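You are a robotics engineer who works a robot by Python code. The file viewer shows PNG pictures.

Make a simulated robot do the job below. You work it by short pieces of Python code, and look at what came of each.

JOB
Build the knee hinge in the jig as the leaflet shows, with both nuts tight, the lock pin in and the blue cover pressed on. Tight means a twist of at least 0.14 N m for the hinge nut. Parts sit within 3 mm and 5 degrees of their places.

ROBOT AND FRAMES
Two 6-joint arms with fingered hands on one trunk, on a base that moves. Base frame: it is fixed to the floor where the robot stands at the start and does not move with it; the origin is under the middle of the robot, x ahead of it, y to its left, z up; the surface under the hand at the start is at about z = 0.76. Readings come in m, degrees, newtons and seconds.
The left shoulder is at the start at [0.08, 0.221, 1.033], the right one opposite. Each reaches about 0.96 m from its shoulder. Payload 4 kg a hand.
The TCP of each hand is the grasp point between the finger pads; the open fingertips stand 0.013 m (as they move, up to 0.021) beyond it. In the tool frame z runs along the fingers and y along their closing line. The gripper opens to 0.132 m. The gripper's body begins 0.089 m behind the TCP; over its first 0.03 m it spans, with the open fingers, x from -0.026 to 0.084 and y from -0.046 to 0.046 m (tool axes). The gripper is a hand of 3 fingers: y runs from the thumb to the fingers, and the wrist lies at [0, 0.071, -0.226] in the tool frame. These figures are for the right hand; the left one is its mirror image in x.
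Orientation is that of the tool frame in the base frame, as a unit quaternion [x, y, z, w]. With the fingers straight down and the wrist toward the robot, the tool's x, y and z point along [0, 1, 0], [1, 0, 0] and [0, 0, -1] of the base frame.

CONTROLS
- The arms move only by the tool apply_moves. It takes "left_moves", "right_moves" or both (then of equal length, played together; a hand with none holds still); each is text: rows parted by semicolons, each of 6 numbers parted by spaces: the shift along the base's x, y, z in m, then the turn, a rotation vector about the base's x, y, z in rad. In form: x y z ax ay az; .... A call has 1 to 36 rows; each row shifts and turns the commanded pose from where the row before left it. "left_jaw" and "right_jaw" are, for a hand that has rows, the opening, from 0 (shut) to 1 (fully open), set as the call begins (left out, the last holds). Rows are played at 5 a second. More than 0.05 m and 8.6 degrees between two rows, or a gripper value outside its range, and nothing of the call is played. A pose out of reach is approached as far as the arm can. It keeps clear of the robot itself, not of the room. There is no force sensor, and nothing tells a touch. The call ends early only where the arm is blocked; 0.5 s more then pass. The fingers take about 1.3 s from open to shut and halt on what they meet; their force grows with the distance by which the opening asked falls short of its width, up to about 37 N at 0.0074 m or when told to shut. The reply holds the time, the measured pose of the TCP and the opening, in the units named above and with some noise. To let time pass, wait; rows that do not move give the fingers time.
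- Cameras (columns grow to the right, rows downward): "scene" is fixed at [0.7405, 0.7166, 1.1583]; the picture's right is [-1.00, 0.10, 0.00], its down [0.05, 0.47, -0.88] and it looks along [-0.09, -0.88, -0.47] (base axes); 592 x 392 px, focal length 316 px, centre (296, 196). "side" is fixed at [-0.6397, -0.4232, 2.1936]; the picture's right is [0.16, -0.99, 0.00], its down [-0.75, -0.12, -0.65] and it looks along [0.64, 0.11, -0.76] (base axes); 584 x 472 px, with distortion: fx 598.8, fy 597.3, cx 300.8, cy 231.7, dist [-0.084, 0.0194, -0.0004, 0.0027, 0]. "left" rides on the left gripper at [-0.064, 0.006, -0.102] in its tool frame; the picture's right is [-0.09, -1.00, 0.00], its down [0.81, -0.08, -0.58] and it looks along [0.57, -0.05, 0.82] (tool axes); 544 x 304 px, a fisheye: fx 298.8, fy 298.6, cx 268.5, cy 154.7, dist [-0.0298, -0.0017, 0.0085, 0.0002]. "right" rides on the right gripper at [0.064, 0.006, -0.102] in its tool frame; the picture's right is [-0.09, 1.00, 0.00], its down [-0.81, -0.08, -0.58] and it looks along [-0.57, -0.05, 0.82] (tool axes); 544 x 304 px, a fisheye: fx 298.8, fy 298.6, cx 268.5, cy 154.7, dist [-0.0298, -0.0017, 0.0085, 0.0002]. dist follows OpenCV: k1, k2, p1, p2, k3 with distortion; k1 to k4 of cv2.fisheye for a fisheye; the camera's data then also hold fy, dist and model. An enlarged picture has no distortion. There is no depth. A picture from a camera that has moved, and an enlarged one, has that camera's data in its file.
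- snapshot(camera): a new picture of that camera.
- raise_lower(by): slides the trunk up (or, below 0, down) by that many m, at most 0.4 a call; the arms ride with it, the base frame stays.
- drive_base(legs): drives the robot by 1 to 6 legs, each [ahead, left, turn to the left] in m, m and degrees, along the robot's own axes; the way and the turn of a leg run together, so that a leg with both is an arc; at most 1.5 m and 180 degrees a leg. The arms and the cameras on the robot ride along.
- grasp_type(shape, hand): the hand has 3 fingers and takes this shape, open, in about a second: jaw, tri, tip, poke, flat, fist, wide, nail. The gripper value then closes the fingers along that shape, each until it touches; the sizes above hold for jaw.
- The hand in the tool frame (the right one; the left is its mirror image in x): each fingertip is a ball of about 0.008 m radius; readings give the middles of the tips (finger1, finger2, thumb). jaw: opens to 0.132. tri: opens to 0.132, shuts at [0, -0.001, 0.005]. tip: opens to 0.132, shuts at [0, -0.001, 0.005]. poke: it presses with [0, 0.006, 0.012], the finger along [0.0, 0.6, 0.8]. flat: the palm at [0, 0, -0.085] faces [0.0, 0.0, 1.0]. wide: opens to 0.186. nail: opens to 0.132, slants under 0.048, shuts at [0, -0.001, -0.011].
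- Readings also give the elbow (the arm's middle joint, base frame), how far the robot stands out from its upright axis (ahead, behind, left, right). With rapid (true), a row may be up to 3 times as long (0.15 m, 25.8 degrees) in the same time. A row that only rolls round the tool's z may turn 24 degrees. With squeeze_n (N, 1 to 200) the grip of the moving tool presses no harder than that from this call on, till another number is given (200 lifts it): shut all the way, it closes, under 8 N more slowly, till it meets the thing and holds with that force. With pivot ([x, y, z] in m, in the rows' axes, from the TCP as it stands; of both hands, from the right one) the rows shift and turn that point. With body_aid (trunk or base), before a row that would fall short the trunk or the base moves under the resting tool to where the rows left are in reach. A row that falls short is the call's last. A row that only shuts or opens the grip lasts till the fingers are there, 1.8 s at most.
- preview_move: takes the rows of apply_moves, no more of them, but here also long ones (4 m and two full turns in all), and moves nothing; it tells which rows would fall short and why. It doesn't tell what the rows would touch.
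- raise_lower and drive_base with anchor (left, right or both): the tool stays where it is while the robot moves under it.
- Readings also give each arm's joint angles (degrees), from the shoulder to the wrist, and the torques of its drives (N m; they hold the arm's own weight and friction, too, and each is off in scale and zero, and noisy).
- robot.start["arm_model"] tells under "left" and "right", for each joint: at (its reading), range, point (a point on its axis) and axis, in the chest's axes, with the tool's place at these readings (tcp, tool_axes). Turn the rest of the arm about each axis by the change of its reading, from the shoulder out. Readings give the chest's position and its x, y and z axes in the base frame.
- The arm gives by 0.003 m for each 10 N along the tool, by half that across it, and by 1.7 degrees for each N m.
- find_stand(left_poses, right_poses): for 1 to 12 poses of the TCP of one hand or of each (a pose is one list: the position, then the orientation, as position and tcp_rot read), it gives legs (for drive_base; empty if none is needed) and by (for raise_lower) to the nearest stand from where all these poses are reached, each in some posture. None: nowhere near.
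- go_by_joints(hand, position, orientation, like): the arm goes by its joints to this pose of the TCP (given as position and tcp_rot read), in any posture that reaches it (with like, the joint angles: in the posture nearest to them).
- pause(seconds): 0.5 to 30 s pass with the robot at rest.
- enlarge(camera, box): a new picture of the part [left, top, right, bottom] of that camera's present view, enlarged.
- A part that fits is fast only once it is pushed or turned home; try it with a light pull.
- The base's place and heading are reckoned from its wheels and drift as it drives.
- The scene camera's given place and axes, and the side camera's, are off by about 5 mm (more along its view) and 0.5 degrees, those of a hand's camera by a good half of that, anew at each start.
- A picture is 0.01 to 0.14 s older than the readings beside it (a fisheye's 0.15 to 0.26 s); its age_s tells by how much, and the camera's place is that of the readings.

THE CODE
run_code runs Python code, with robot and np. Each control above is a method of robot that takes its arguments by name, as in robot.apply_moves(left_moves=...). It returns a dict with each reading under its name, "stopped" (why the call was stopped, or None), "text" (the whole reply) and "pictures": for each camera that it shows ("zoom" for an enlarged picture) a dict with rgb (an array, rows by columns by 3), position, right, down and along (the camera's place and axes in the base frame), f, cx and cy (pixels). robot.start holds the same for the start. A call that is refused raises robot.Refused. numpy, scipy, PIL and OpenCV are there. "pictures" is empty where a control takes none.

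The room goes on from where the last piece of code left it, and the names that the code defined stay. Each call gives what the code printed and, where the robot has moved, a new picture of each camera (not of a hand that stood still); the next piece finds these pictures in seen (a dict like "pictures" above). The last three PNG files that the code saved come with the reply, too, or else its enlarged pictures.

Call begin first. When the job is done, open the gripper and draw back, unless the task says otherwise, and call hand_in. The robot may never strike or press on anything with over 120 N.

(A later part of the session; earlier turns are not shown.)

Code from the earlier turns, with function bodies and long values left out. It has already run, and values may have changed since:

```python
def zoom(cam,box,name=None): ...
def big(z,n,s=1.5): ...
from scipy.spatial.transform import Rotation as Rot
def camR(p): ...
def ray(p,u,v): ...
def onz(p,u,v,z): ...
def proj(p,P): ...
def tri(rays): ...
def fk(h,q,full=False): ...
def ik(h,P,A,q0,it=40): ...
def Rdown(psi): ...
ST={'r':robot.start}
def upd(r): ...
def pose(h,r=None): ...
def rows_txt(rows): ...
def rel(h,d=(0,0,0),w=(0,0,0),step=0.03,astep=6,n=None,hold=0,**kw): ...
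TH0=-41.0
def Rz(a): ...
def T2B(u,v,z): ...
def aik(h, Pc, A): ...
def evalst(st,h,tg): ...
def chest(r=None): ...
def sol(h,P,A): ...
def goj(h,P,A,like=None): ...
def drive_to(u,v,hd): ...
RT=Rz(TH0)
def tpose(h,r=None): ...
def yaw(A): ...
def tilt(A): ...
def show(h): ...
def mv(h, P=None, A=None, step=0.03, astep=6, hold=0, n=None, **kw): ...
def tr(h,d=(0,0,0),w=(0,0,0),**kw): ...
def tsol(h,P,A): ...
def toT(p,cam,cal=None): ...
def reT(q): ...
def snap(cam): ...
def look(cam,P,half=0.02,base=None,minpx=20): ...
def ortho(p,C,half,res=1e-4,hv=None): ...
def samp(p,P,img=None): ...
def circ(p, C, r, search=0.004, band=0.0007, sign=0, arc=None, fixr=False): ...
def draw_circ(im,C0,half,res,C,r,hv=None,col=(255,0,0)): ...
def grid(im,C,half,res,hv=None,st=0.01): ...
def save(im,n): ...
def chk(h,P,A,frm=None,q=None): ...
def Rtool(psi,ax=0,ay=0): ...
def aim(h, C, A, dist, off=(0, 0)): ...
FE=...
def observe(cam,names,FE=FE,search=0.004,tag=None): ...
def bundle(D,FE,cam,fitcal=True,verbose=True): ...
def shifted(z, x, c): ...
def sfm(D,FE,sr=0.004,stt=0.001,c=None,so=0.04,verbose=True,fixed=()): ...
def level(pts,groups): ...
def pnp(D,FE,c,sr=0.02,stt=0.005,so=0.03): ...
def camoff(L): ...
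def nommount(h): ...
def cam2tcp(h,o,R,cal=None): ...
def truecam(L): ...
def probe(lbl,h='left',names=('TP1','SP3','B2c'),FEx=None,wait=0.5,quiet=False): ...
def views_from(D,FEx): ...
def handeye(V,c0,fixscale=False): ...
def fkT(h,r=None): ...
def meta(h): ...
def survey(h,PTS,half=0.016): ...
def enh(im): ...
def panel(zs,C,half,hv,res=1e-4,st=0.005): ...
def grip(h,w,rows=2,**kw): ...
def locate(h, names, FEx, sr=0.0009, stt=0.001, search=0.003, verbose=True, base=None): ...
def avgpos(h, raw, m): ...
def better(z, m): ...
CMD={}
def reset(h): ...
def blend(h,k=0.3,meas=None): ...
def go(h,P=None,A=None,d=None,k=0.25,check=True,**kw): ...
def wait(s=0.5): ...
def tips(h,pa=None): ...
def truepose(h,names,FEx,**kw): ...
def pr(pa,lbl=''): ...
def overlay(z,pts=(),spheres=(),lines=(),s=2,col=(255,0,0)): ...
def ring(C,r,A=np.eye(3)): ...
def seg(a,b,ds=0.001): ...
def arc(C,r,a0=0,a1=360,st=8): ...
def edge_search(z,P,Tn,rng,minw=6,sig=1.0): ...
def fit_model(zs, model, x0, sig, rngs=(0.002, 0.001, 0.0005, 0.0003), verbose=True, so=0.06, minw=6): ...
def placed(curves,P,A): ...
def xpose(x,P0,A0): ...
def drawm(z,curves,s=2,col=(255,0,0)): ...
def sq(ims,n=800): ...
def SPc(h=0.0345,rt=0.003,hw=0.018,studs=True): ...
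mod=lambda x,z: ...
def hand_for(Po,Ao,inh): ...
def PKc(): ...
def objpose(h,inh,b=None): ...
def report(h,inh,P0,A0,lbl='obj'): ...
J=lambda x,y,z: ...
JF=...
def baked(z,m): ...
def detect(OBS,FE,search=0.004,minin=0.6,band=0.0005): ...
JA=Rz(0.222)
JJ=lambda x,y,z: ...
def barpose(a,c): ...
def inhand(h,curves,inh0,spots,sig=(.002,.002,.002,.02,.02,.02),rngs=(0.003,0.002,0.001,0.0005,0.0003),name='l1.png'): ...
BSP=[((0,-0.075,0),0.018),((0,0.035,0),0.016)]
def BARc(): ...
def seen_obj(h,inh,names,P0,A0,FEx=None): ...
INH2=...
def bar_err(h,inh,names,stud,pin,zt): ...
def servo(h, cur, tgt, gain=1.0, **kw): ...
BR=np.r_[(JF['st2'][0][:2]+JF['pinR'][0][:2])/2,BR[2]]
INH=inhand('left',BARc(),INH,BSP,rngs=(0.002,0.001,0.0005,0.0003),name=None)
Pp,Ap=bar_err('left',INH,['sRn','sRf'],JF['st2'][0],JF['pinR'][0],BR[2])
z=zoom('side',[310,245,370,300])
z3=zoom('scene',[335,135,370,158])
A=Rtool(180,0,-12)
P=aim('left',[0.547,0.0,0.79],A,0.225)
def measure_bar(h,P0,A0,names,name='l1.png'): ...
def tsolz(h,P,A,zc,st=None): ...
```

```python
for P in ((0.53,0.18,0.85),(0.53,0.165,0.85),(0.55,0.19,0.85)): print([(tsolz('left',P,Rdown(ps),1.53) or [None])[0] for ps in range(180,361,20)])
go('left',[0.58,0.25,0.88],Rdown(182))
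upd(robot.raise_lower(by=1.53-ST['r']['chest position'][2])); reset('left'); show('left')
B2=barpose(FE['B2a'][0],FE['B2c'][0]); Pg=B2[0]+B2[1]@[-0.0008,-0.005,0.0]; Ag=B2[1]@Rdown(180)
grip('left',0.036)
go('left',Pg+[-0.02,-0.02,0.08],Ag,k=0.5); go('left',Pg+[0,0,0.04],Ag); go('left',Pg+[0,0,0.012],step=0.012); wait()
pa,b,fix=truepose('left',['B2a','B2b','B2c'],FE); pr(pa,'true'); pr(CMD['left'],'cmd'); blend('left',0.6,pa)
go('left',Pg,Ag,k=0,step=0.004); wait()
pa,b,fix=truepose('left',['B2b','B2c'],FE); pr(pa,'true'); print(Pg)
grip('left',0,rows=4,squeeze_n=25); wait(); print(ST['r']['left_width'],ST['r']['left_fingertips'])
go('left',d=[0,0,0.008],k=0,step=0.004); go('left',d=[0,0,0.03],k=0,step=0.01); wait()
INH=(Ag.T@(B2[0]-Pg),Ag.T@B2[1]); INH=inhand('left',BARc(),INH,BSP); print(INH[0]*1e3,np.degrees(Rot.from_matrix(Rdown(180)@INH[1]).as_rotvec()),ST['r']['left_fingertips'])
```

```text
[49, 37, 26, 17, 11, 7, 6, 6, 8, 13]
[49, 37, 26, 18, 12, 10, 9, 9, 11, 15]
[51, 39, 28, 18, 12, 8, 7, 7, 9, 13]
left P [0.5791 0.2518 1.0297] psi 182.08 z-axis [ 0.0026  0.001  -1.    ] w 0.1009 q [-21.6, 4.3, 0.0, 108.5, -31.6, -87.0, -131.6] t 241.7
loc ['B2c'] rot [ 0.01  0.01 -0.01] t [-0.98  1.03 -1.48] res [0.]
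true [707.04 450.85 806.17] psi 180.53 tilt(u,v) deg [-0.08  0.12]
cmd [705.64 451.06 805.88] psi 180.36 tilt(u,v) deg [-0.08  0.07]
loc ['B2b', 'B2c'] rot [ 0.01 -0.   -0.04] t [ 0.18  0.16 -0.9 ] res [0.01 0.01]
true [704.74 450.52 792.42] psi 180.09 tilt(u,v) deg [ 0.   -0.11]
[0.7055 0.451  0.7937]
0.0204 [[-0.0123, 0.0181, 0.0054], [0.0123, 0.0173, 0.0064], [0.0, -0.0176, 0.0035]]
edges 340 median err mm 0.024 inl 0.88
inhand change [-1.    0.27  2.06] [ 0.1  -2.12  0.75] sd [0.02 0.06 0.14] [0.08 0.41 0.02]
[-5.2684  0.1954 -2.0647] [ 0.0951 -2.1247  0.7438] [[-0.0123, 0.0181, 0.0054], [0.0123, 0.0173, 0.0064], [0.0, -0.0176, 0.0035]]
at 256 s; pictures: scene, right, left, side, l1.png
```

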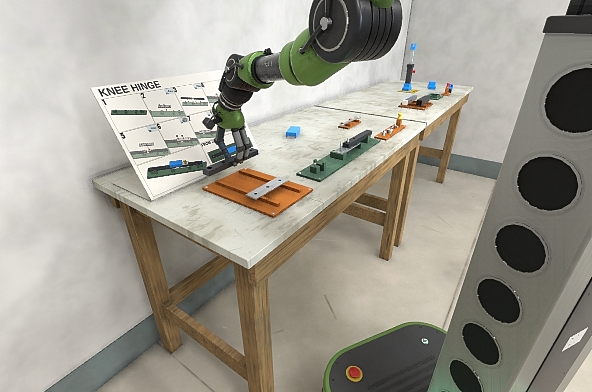

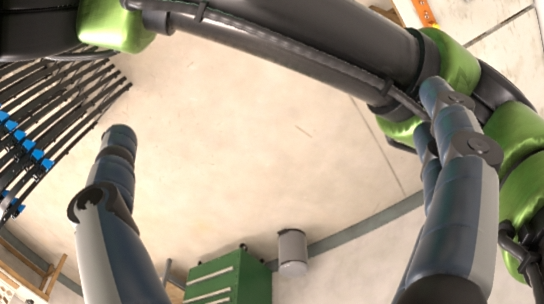

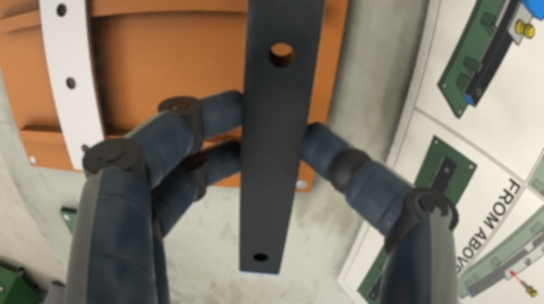

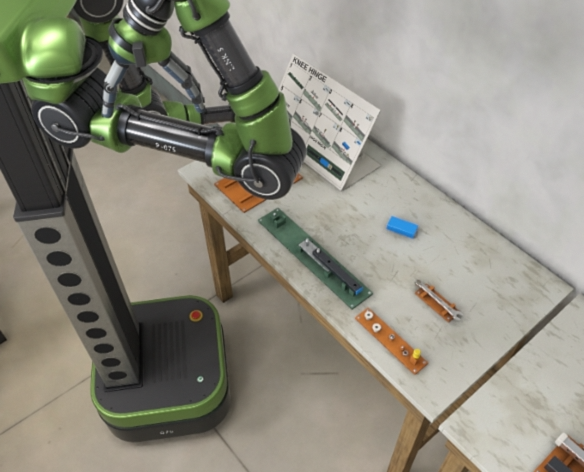

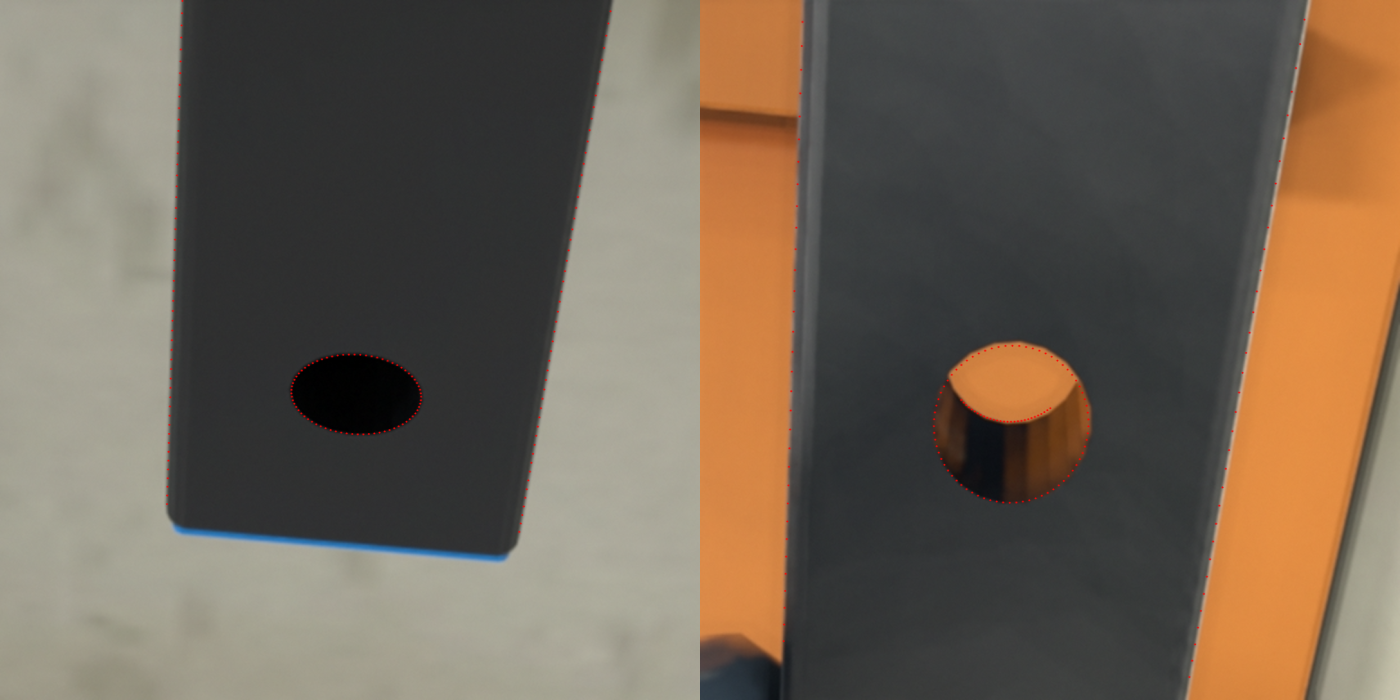

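```python
go('left',d=[0,0,0.025],step=0.015)
go('left',[0.54,0.175,0.857],Rdown(185),step=0.025)
for ps in (270,355): go('left',[0.54,0.175,0.857],Rdown(ps),astep=5); show('left')
JAL=JA@Rz(180); BL=np.r_[(JF['st1'][0][:2]+JF['pinL'][0][:2])/2,BR[2]]
P,A=hand_for(BL+[0,0,0.048],JAL,INH); go('left',P,A,step=0.01)
P,A=hand_for(BL+[0,0,0.036],JAL,INH); go('left',P,A,step=0.006); wait(); show('left')
INH=inhand('left',BARc(),INH,BSP,rngs=(0.002,0.001,0.0005,0.0003)); print(ST['r']['left_fingertips'])
report('left',INH,BL,JAL); Pp,Ap=bar_err('left',INH,['sLn','sLf'],JF['st1'][0],JF['pinL'][0],BR[2])
big(zoom('scene',[305,128,375,174]),'l2.png',2)
```

```text
left P [0.5386 0.1741 0.8572] psi 269.78 z-axis [-0.0019 -0.0007 -1.    ] w 0.0197 q [-28.5, 29.2, 0.0, 43.9, -20.3, -107.6, -31.3] t 264.3
left P [0.5389 0.175  0.8575] psi 355.16 z-axis [-0.0009  0.0027 -1.    ] w 0.0198 q [-18.1, 26.8, 0.0, 47.8, 27.3, -104.3, 43.3] t 268.4
left P [0.5452 0.2027 0.8381] psi 359.51 z-axis [ 0.0392  0.0039 -0.9992] w 0.0197 q [-15.7, 22.4, 0.0, 51.9, 26.5, -101.4, 44.7] t 271.1
edges 335 median err mm 0.045 inl 0.80
inhand change [-1.2   0.32 -1.63] [ 0.31 -2.02 -0.26] sd [0.02 0.05 0.17] [0.1  0.29 0.02]
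[[-0.0121, 0.0173, 0.0048], [0.012, 0.0156, 0.0051], [-0.0001, -0.0187, 0.0042]]
obj [-1.66  1.26 34.49] [ 0.46 -2.16 -0.13]
a [-1.12  1.82 33.93] c [-1.17  1.67 35.17]
at 271 s; pictures: scene, left, side, l1.png, l2.png
```

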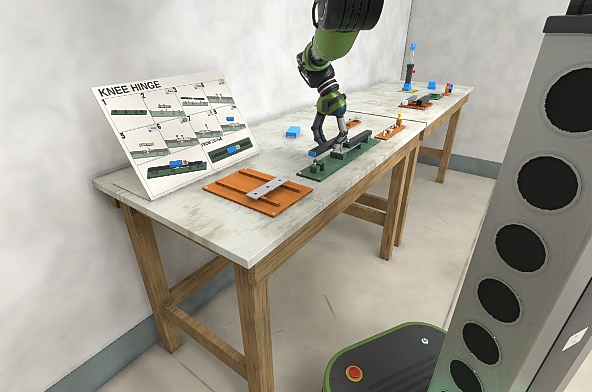

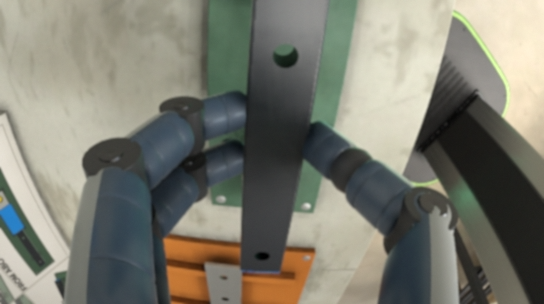

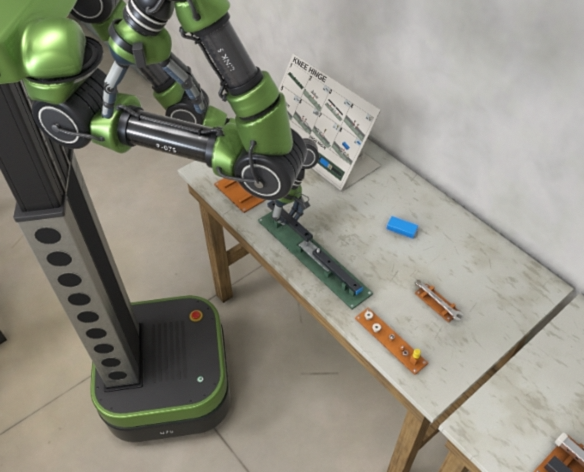

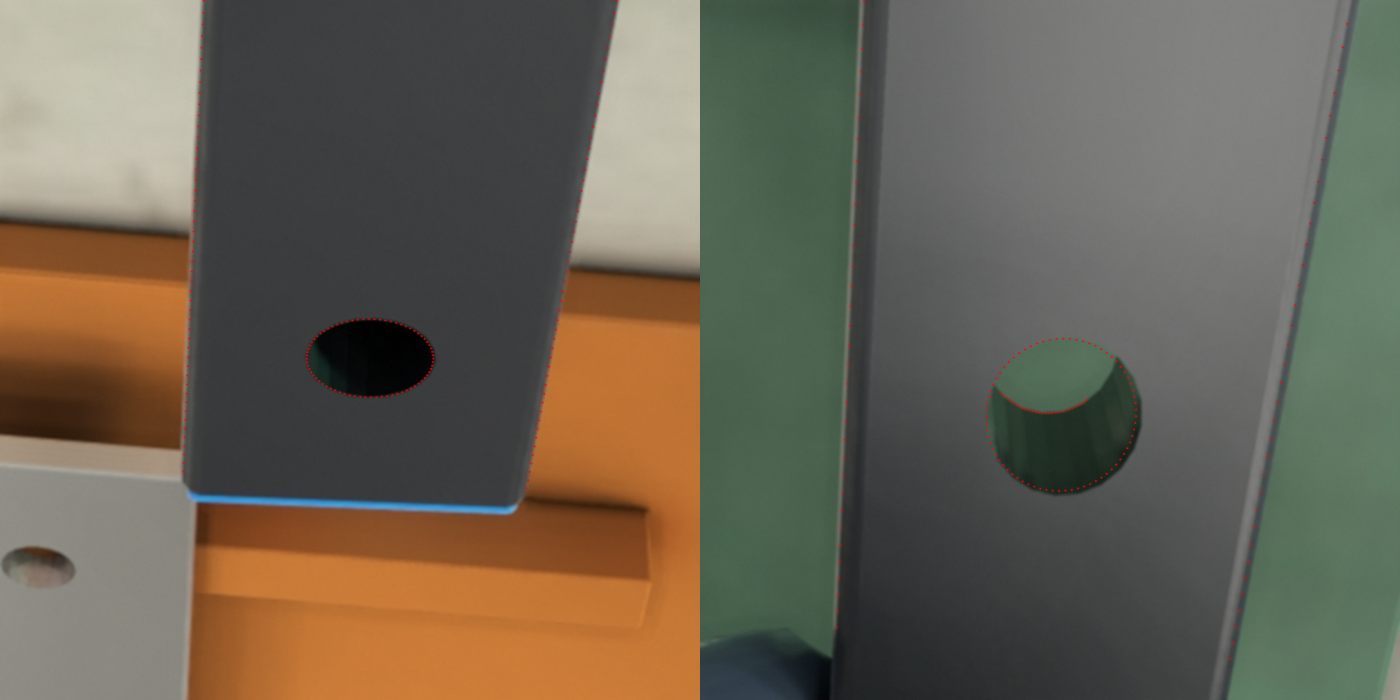

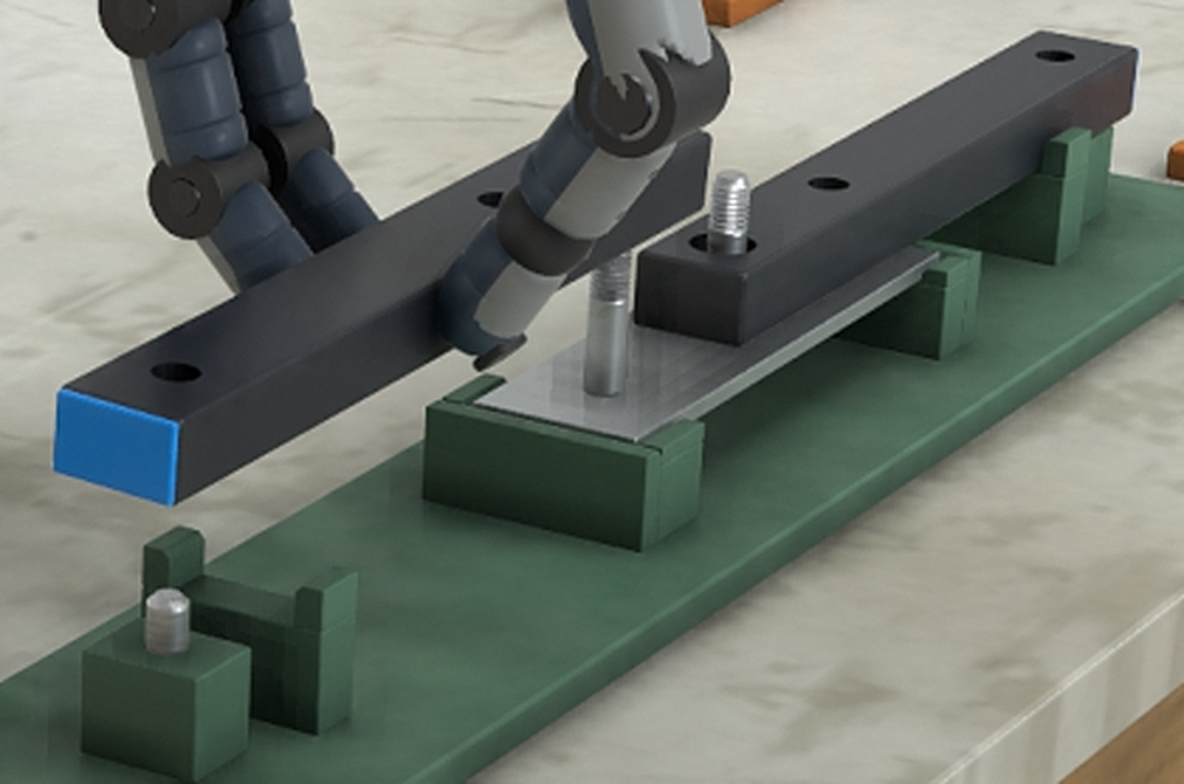

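```python
def BARc(r=0.00436):
    return [seg((s*0.0123,-0.094,-0.0006),(s*0.0123,-0.032,-0.0006)) for s in(1,-1)]+[seg((s*0.0123,0.018,-0.0006),(s*0.0123,0.06,-0.0006)) for s in (1,-1)]+[arc((0,0.03205,0),r,st=5),arc((0,-0.0791,0),r-0.0001,st=5),arc((0,0.03205,-0.016),r,228,315,st=3)]
def barstep(dz,gain=0.9,**kw):
    global INH,Pp,Ap
    if dz is not None:
        tg=(BL+[0,0,dz],JAL); cur=(Pp.copy(),Ap); cur[0][:2]=tg[0][:2]+(Pp[:2]-tg[0][:2])*gain
        servo('left',cur,tg,**kw); wait()
    INH=inhand('left',BARc(),INH,BSP,rngs=(0.002,0.001,0.0005,0.0003),name=None); Pp,Ap=bar_err('left',INH,['sLn','sLf'],JF['st1'][0],JF['pinL'][0],BR[2]); print(np.degrees(Rot.from_matrix(Ap@JAL.T).as_rotvec()).round(2),ST['r']['left_width'])
barstep(None); barstep(0.034,n=3); barstep(0.022,0.6,step=0.003); barstep(0.012,0.6,step=0.003)
big(zoom('scene',[305,128,375,174]),'l2.png',2)
```

```text
edges 337 median err mm 0.016 inl 0.96
inhand change [-0.09 -0.32  1.08] [-0.62 -0.5  -0.08] sd [0.02 0.04 0.12] [0.07 0.27 0.02]
a [-1.31  1.49 35.87] c [-1.14  1.35 35.4 ] [-0.17 -2.67 -0.16] 0.0197
edges 336 median err mm 0.013 inl 0.97
inhand change [ 0.01  0.   -0.  ] [-0.01 -0.05  0.  ] sd [0.02 0.04 0.12] [0.07 0.27 0.02]
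a [-0.87 -0.42 34.33] c [-0.71 -0.56 33.85] [-0.17 -0.18 -0.16] 0.0197
edges 332 median err mm 0.015 inl 1.00
inhand change [ 0.05 -0.03  0.03] [0.12 0.08 0.09] sd [0.02 0.05 0.12] [0.07 0.27 0.02]
a [ 0.15 -0.29 22.18] c [ 0.16 -0.43 23.22] [ 0.38  0.15 -0.1 ] 0.0197
edges 304 median err mm 0.023 inl 0.98
inhand change [ 0.01  0.03 -0.18] [ 0.08 -0.05 -0.02] sd [0.02 0.06 0.17] [0.1  0.3  0.02]
a [ 0.4  -0.07 11.34] c [-0.94 -0.21 11.65] [ 0.12 -0.15  0.38] 0.0197
at 276 s; pictures: scene, left, side, l2.png
```

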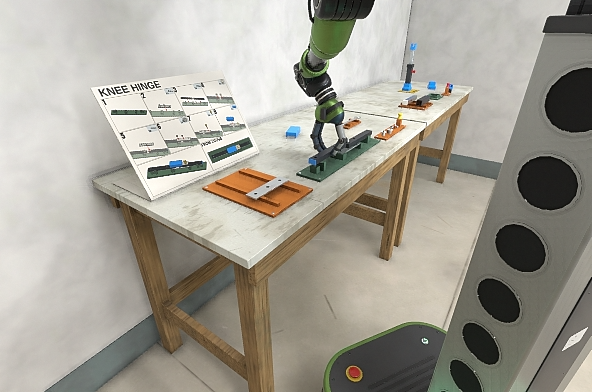

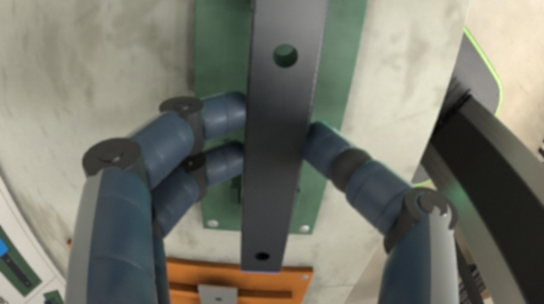

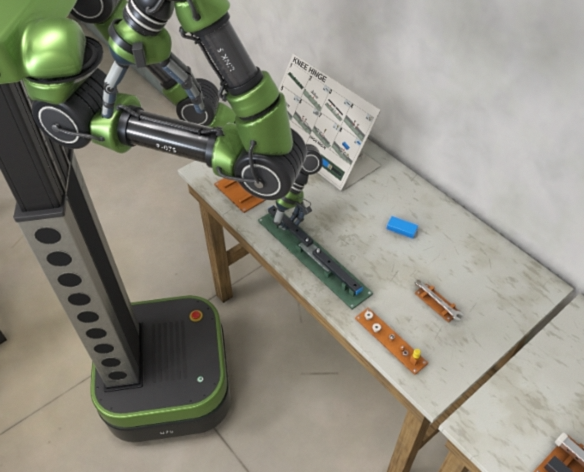

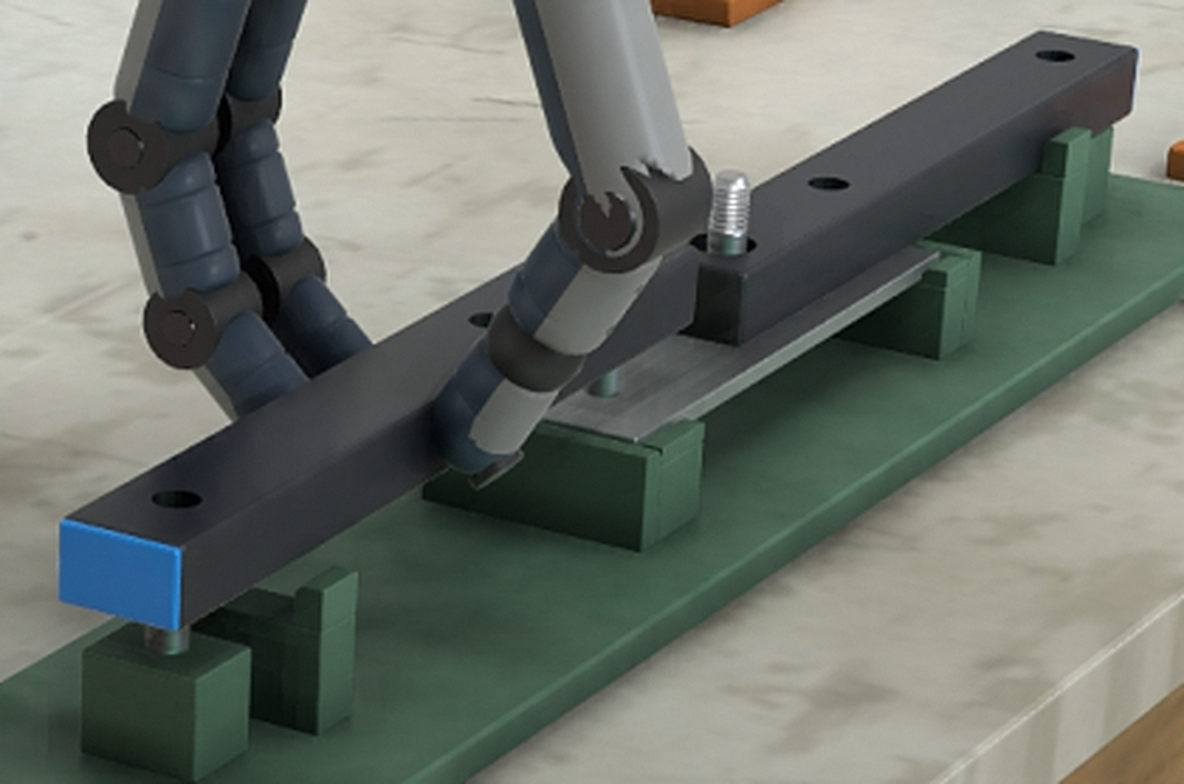

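```python
barstep(0.010,0.6,n=2); barstep(0.005,0.5,step=0.0015); barstep(0.001,0.5,step=0.0015)
big(zoom('scene',[305,128,375,174]),'l2.png',2)
```

```text
edges 305 median err mm 0.022 inl 0.98
inhand change [-0.02 -0.01  0.09] [-0.03  0.06  0.01] sd [0.02 0.06 0.17] [0.1  0.29 0.02]
a [ 0.62 -0.25 10.42] c [ 0.59 -0.39 10.12] [-0.11  0.34 -0.09] 0.0197
edges 303 median err mm 0.026 inl 0.98
inhand change [ 0.05 -0.02  0.03] [0.06 0.03 0.03] sd [0.02 0.06 0.18] [0.1  0.3  0.02]
a [0.15 0.8  4.82] c [0.06 0.66 4.39] [-0.16 -0.24 -0.07] 0.0197
edges 304 median err mm 0.028 inl 0.91
inhand change [ 0.    0.02 -0.05] [-0.07 -0.08 -0.13] sd [0.02 0.07 0.19] [0.11 0.28 0.02]
a [-0.55 -0.07  1.21] c [-0.13 -0.21  1.28] [ 0.03  0.34 -0.25] 0.0197
at 280 s; pictures: scene, left, side, l2.png
```

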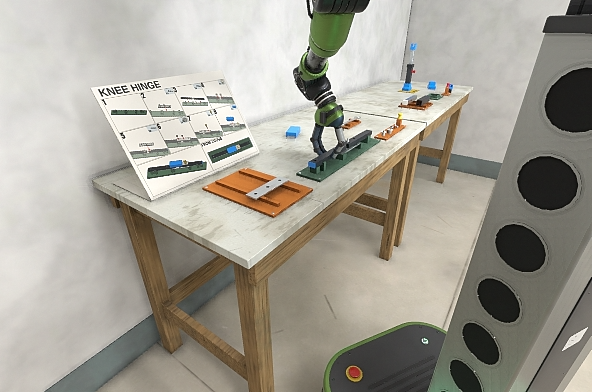

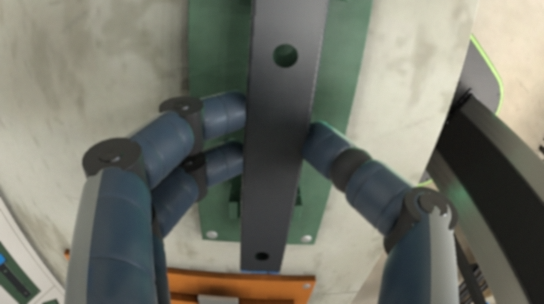

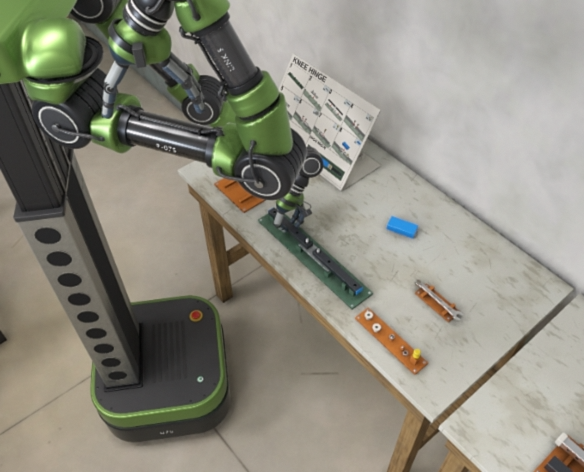

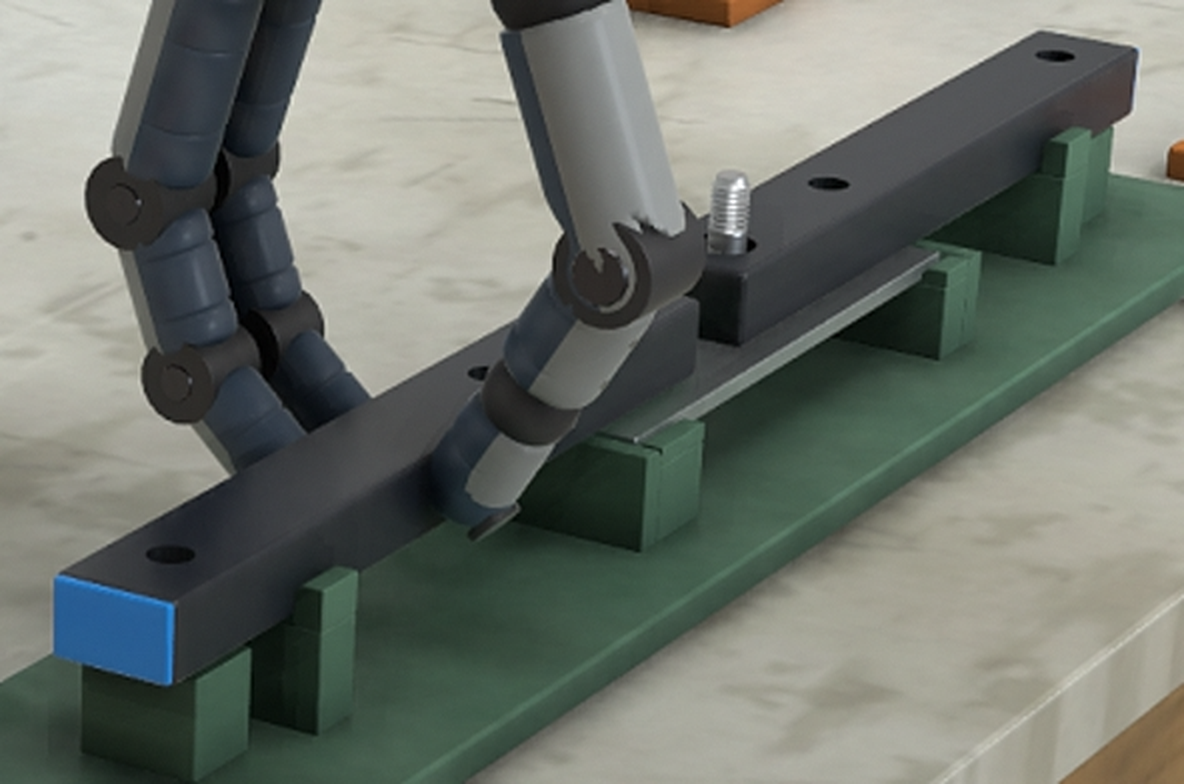

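```python
go('left',d=[0.0003,0,-0.0012],k=0); wait(); barstep(None)
grip('left',0.045,rows=4); wait()
go('left',d=[0,0,0.05],step=0.02)
go('left',[0.54,0.175,0.857],Rdown(355)); grip('left',0.09)
for ps in (270,190): go('left',[0.54,0.175,0.857],Rdown(ps),astep=7)
A=Rtool(185,0,-5); P=aim('left',[0.547,0.13,0.79],A,0.235); print(P,chk('left',P,A)); go('left',P,A); wait()
b=snap('left')
def conc(h,b,k,name=None):
    z=look(h,JF[k][0]-[0,0,0.007],0.012,b); s=circ(z,JF[k][0],0.003,search=0.002,band=0.0005,fixr=True); hl=circ(z,JF[k][0]*[1,1,0]+[0,0,0.80405],0.00675,search=0.003,band=0.0005,fixr=True)
    print(k,'hole - stud',((hl[0]-s[0])*1e3).round(2),round(s[3],2),round(hl[3],2)); return drawm(z,[arc(s[0],0.003),arc(hl[0],0.00675)])
save(sq([conc('left',b,'st1'),conc('left',b,'st2')]),'l1.png'); big(zoom('scene',[305,128,375,174]),'l2.png',1.6)
```

```text
edges 311 median err mm 0.037 inl 0.86
inhand change [ 0.51 -0.02  0.3 ] [0.1  0.8  0.35] sd [0.03 0.07 0.2 ] [0.11 0.3  0.02]
a [ 1.27 -0.26 -0.24] c [ 0.6  -0.4   0.28] [0.18 1.19 0.15] 0.0207
[0.5349 0.1917 0.886 ] (np.float64(37.9), array([ -32.4,   10.6,    0. ,   76.2,  -39.5,  -77.1, -108.2]), np.float64(1.168))
st1 hole - stud [  1.1   -0.06 -14.51] 0.62 0.59
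st2 hole - stud [  0.84   0.24 -14.61] 0.59 0.6
at 294 s; pictures: scene, left, side, l1.png, l2.png
```

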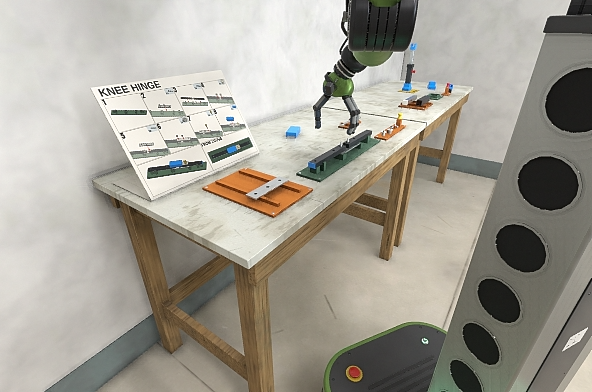

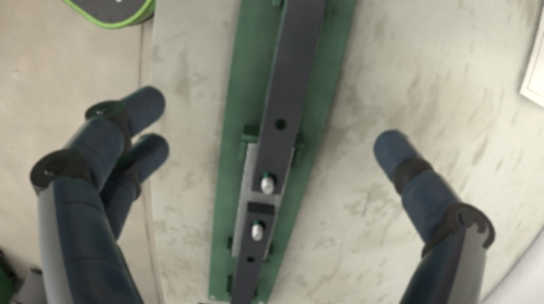

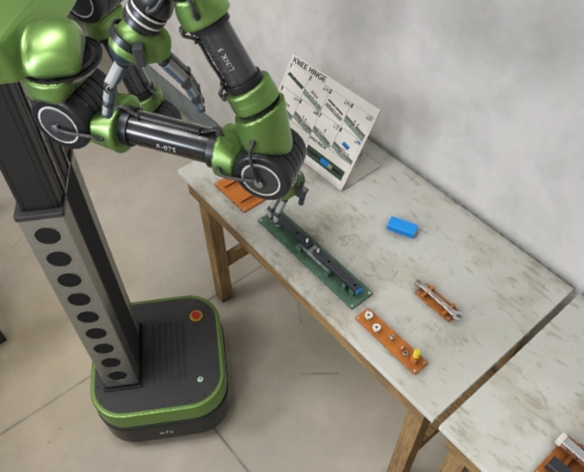

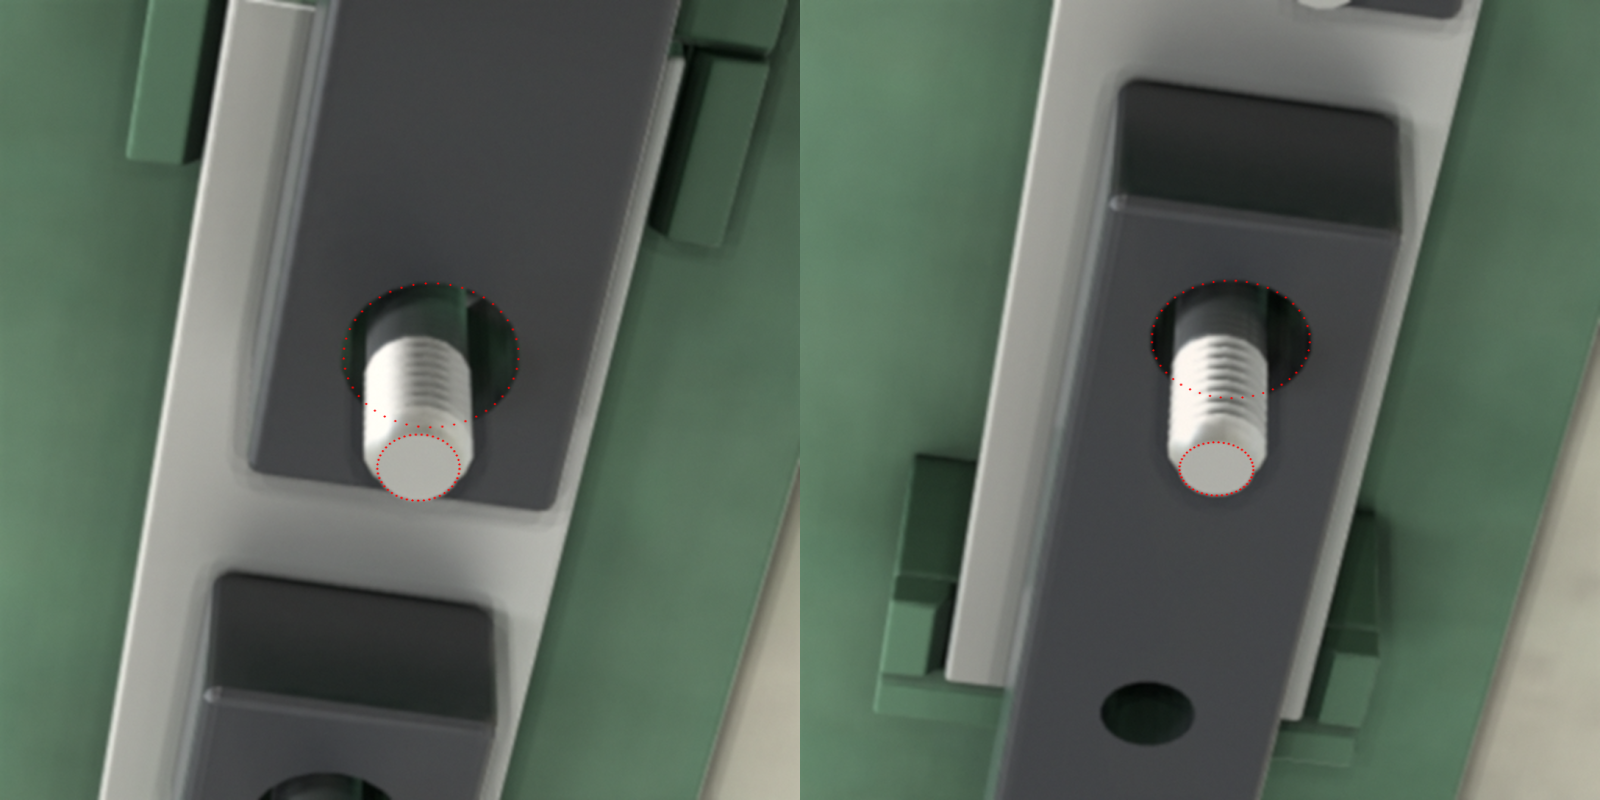

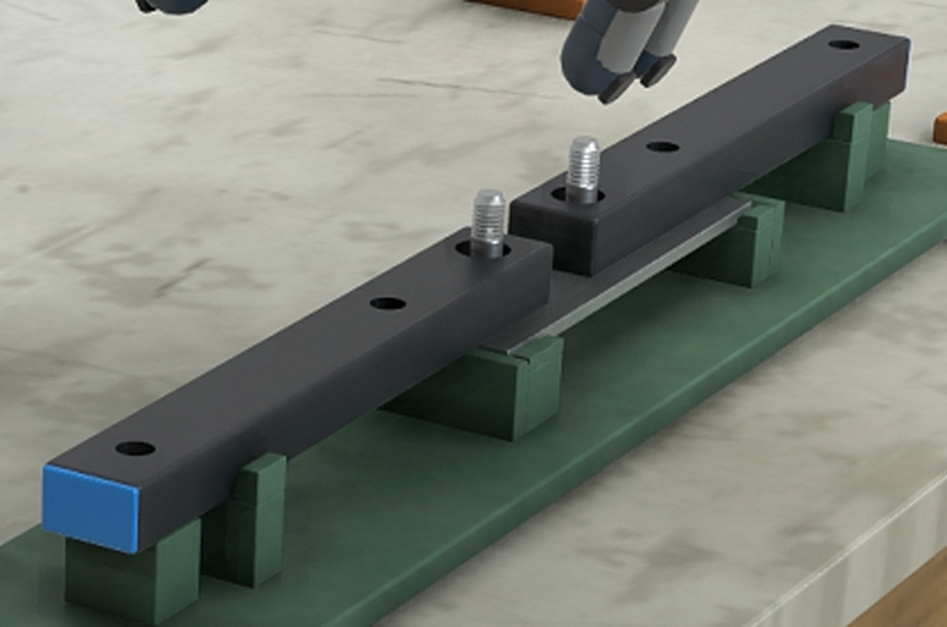

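```python
for st in [(0.15,0.08,0),(0.12,0.08,0),(0.15,0.02,0)]:
  for zc in (1.5,1.56):
    print(st,zc)
    for h,P in [('right',(0.547,0.118,0.82)),('right',(0.547,0.068,0.82)),('right',(0.54,-0.16,0.79)),('right',(0.53,-0.31,0.775)),('left',(0.578,0.452,0.785)),('left',(0.547,0.07,0.83))]:
        print('  ',h,P,[(tsolz(h,P,Rdown(ps),zc,st) or ['-'])[0] for ps in range(0,360,20)])
```

```text
(0.15, 0.08, 0) 1.5
   right (0.547, 0.118, 0.82) [3, -1, -2, -1, 4, 11, 20, 32, 44, 50, 24, -6, 27, 52, 43, 31, 19, 10]
   right (0.547, 0.068, 0.82) [0, -4, -5, -2, 4, 12, 22, 34, 48, 44, 15, 4, 35, 52, 38, 26, 15, 6]
   right (0.54, -0.16, 0.79) [-2, 0, 5, 12, 22, 35, 48, 50, 25, 0, 36, 51, 43, 30, 19, 9, 3, -1]
   right (0.53, -0.31, 0.775) [5, 11, 18, 29, 41, 55, 47, 14, 11, 45, 56, 42, 30, 19, 11, 5, 3, 2]
   left (0.578, 0.452, 0.785) [4, 3, 3, 7, 13, 22, 33, 45, 59, 34, -1, 23, 52, 50, 37, 25, 16, 9]
   left (0.547, 0.07, 0.83) [-1, 6, 15, 27, 39, 52, 30, -1, 18, 46, 45, 32, 20, 10, 2, -3, -6, -5]
(0.15, 0.08, 0) 1.56
   right (0.547, 0.118, 0.82) [16, 14, 13, 14, 17, 22, 30, 40, 53, 58, 30, -6, 33, 60, 52, 39, 29, 21]
   right (0.547, 0.068, 0.82) [12, 9, 9, 10, 15, 22, 31, 43, 56, 51, 19, 7, 42, 60, 47, 34, 24, 17]
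   right (0.54, -0.16, 0.79) [10, 12, 16, 22, 31, 43, 56, 54, 32, 2, 45, 55, 51, 38, 28, 20, 14, 11]
   right (0.53, -0.31, 0.775) [19, 23, 29, 38, 50, 63, 56, 20, 17, 55, 62, 50, 39, 30, 23, 19, 17, 17]
   left (0.578, 0.452, 0.785) [20, 20, 20, 22, 26, 32, 42, 54, 64, 43, 0, 31, 61, 58, 46, 35, 28, 23]
   left (0.547, 0.07, 0.83) [11, 17, 25, 35, 47, 61, 37, 0, 23, 53, 53, 40, 29, 20, 13, 9, 7, 8]
(0.12, 0.08, 0) 1.5
   right (0.547, 0.118, 0.82) [5, 1, 0, 2, 6, 13, 23, 34, 47, 47, 20, -2, 30, 55, 42, 30, 19, 11]
   right (0.547, 0.068, 0.82) [1, -2, -2, 0, 6, 14, 25, 37, 50, 40, 11, 8, 38, 51, 38, 26, 15, 7]
   right (0.54, -0.16, 0.79) [-1, 1, 6, 13, 23, 35, 48, 53, 24, -1, 35, 55, 44, 31, 20, 11, 4, 0]
   right (0.53, -0.31, 0.775) [6, 11, 19, 28, 40, 54, 49, 18, 6, 41, 58, 44, 32, 21, 13, 8, 5, 4]
   left (0.578, 0.452, 0.785) [7, 5, 6, 10, 16, 24, 35, 47, 57, 31, -5, 26, 53, 50, 37, 26, 17, 11]
   left (0.547, 0.07, 0.83) [0, 7, 15, 26, 39, 51, 33, 3, 14, 42, 47, 34, 22, 12, 4, -1, -3, -3]
(0.12, 0.08, 0) 1.56
   right (0.547, 0.118, 0.82) [21, 16, 10, 21, 21, 26, 33, 43, 56, 55, 25, -1, 37, 63, 51, 40, 30, 24]
   right (0.547, 0.068, 0.82) [14, 12, 12, 14, 18, 24, 34, 45, 58, 48, 15, 11, 45, 59, 46, 35, 25, 18]
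   right (0.54, -0.16, 0.79) [12, 14, 17, 24, 32, 43, 56, 59, 31, 0, 43, 59, 52, 40, 29, 21, 16, 13]
   right (0.53, -0.31, 0.775) [23, 25, 30, 39, 49, 60, 59, 25, 11, 51, 62, 53, 41, 33, 26, 23, 22, 22]
   left (0.578, 0.452, 0.785) ['-', '-', '-', 10, 29, 36, 45, 54, 59, 40, -4, 34, 59, 55, 47, 37, 31, 16]
   left (0.547, 0.07, 0.83) [14, 18, 25, 35, 47, 60, 40, 5, 19, 50, 55, 43, 31, 23, 16, 13, 11, 12]
(0.15, 0.02, 0) 1.5
   right (0.547, 0.118, 0.82) [9, 5, 3, 3, 6, 12, 20, 30, 42, 55, 32, 1, 17, 45, 48, 36, 25, 15]
   right (0.547, 0.068, 0.82) [4, 0, -2, 0, 4, 11, 20, 31, 44, 51, 25, -8, 25, 51, 44, 31, 20, 11]
   right (0.54, -0.16, 0.79) [-2, -2, 2, 8, 17, 28, 41, 52, 42, 7, 18, 49, 51, 37, 25, 14, 6, 1]
   right (0.53, -0.31, 0.775) [2, 7, 14, 23, 34, 48, 53, 32, -8, 32, 53, 48, 34, 23, 14, 7, 2, 1]
   left (0.578, 0.452, 0.785) [8, 6, 6, 8, 13, 20, 30, 41, 54, 44, 13, 9, 42, 56, 43, 31, 21, 13]
   left (0.547, 0.07, 0.83) [-4, 2, 10, 21, 33, 47, 41, 12, 6, 37, 49, 36, 23, 12, 3, -4, -7, -7]
(0.15, 0.02, 0) 1.56
   right (0.547, 0.118, 0.82) [15, '-', '-', '-', '-', 26, 32, 40, 51, 55, 39, 3, 23, 53, 57, 45, 35, 29]
   right (0.547, 0.068, 0.82) [17, 15, 14, 15, 17, 22, 30, 40, 52, 59, 31, -8, 31, 59, 53, 40, 30, 22]
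   right (0.54, -0.16, 0.79) [10, 11, 13, 18, 26, 36, 48, 56, 50, 11, 24, 54, 57, 45, 33, 24, 17, 12]
   right (0.53, -0.31, 0.775) [15, 19, 24, 32, 43, 56, 57, 41, -8, 41, 57, 56, 43, 32, 24, 19, 15, 14]
   left (0.578, 0.452, 0.785) ['-', '-', '-', '-', 24, 33, 40, 51, 57, 54, 19, 14, 51, 57, 52, 41, 33, 25]
   left (0.547, 0.07, 0.83) [7, 12, 19, 29, 41, 55, 48, 16, 9, 43, 57, 44, 31, 21, 13, 8, 5, 4]
at 294 s; pictures: none, as the robot has not moved
```

```python
go('left',[0.53,0.25,1.0],Rdown(185))
x_,y_,h_=ST['r']['robot x, y, heading']; d=Rz(-h_)@(T2B(0.09,0.08,0)-[x_,y_,0]); legs=[[float(d[0]),float(d[1]),0.0],[0,0,float(TH0-h_)],[0.05,0,0]]; print(legs)
r=upd(robot.drive_base(legs=legs)); print(r['text']); print(RT.T@chest()[0]); show('left'); show('right')
```

```text
[[0.17885739879148527, -0.28349361471036444, 0.0], [0, 0, 30.5], [0.05, 0, 0]]
time: 301.0
left_position: [0.5715, -0.2704, 0.9998]
left_tcp_rot: [-0.677, 0.736, 0.0, -0.001]
left_width: 0.0894
left_shape: jaw
left_fingertips: [[-0.0117, 0.0525, 0.0045], [0.0122, 0.0529, 0.0064], [-0.0003, -0.0532, 0.0041]]
left_joint angles: [-27.8, -0.4, 0.0, 108.9, -35.0, -88.2, -121.8]
left_joint torques: [3.37, 8.16, 0.74, 9.14, -0.78, 0.49, -0.25]
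left_elbow: [0.378, 0.0519, 1.1537]
right_position: [0.115, -0.4453, 1.5967]
right_tcp_rot: [0.908, 0.419, -0.001, -0.001]
right_width: 0.1321
right_shape: jaw
right_fingertips: [[0.0125, 0.0743, 0.0047], [-0.0115, 0.0745, 0.0041], [-0.0003, -0.0749, 0.0037]]
right_joint angles: [28.1, 80.1, 0.0, 127.4, 19.6, 114.6, -13.8]
right_joint torques: [-0.7, 16.84, 0.72, -3.16, 0.01, -0.46, -0.15]
right_elbow: [0.2124, -0.6009, 1.5035]
trunk travel left (down, up): [-0.782, 0.058]
robot x, y, heading: [0.1573, -0.0316, -40.2]
stands out: [0.537, 0.29, 0.316, 0.474]
chest position: [0.1598, -0.0361, 1.5296]
chest axes: [[0.7613, -0.6484, -0.0016], [0.6484, 0.7613, 0.001], [0.0005, -0.0018, 1.0]]
[0.1443 0.0776 1.5296]
left P [0.6087 0.1709 0.9998] psi 216.22 z-axis [-0.0002 -0.002  -1.    ] w 0.0894 q [-27.8, -0.4, 0.0, 108.9, -35.0, -88.2, -121.8] t 301.0
right P [ 0.3789 -0.2606  1.5967] psi 0.54 z-axis [-0.0026 -0.001  -1.    ] w 0.1321 q [28.1, 80.1, 0.0, 127.4, 19.6, 114.6, -13.8] t 301.0
at 301 s; pictures: scene, right, left, side
```

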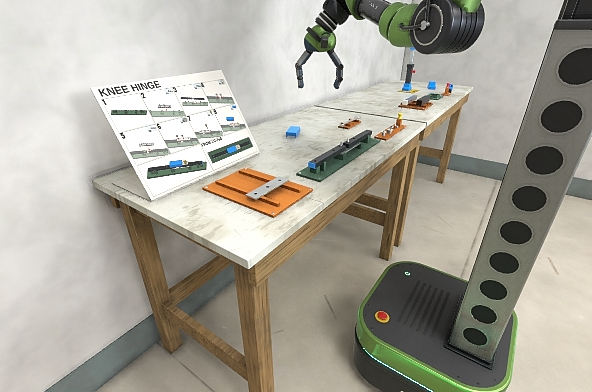

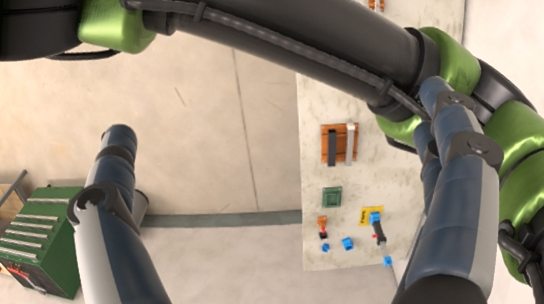

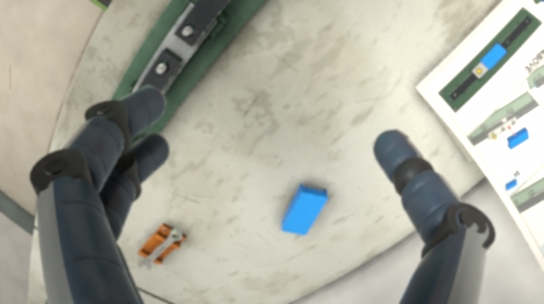

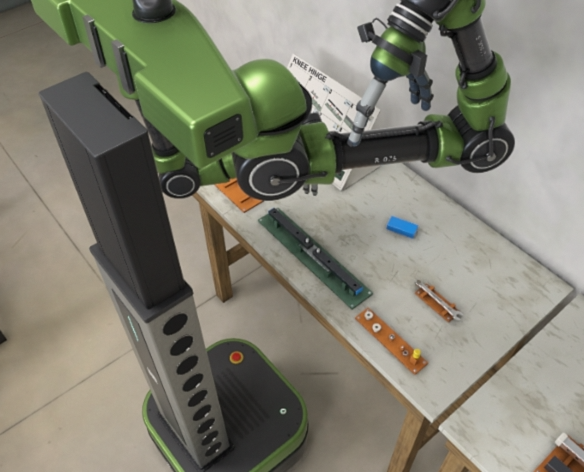

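```python
reset('left'); grip('left',0.132)
A=Rtool(185,0,0); P=np.array([0.54,0.15,0.90]); print(chk('left',P,A)); go('left',P,A,k=0.5); wait()
b=better(snap('left'),meta('left')); C=[0.547,0.02,0.80405]
im=grid(ortho(b,C,0.06,2.5e-4,0.19),C,0.06,2.5e-4,0.19,0.02)
for k in ('st1','st2','hole','pinR'): draw_circ(im,C,0.06,2.5e-4,JF[k][0],0.0067 if k[0]=='s' else 0.0043,0.19)
save(im,'l1.png')
```

```text
(np.float64(33.6), array([ -32.6,  -13.1,    0. ,  104.3,  -26.4,  -60.2, -136.1]), np.float64(1.153))
at 305 s; pictures: scene, left, side, l1.png
```

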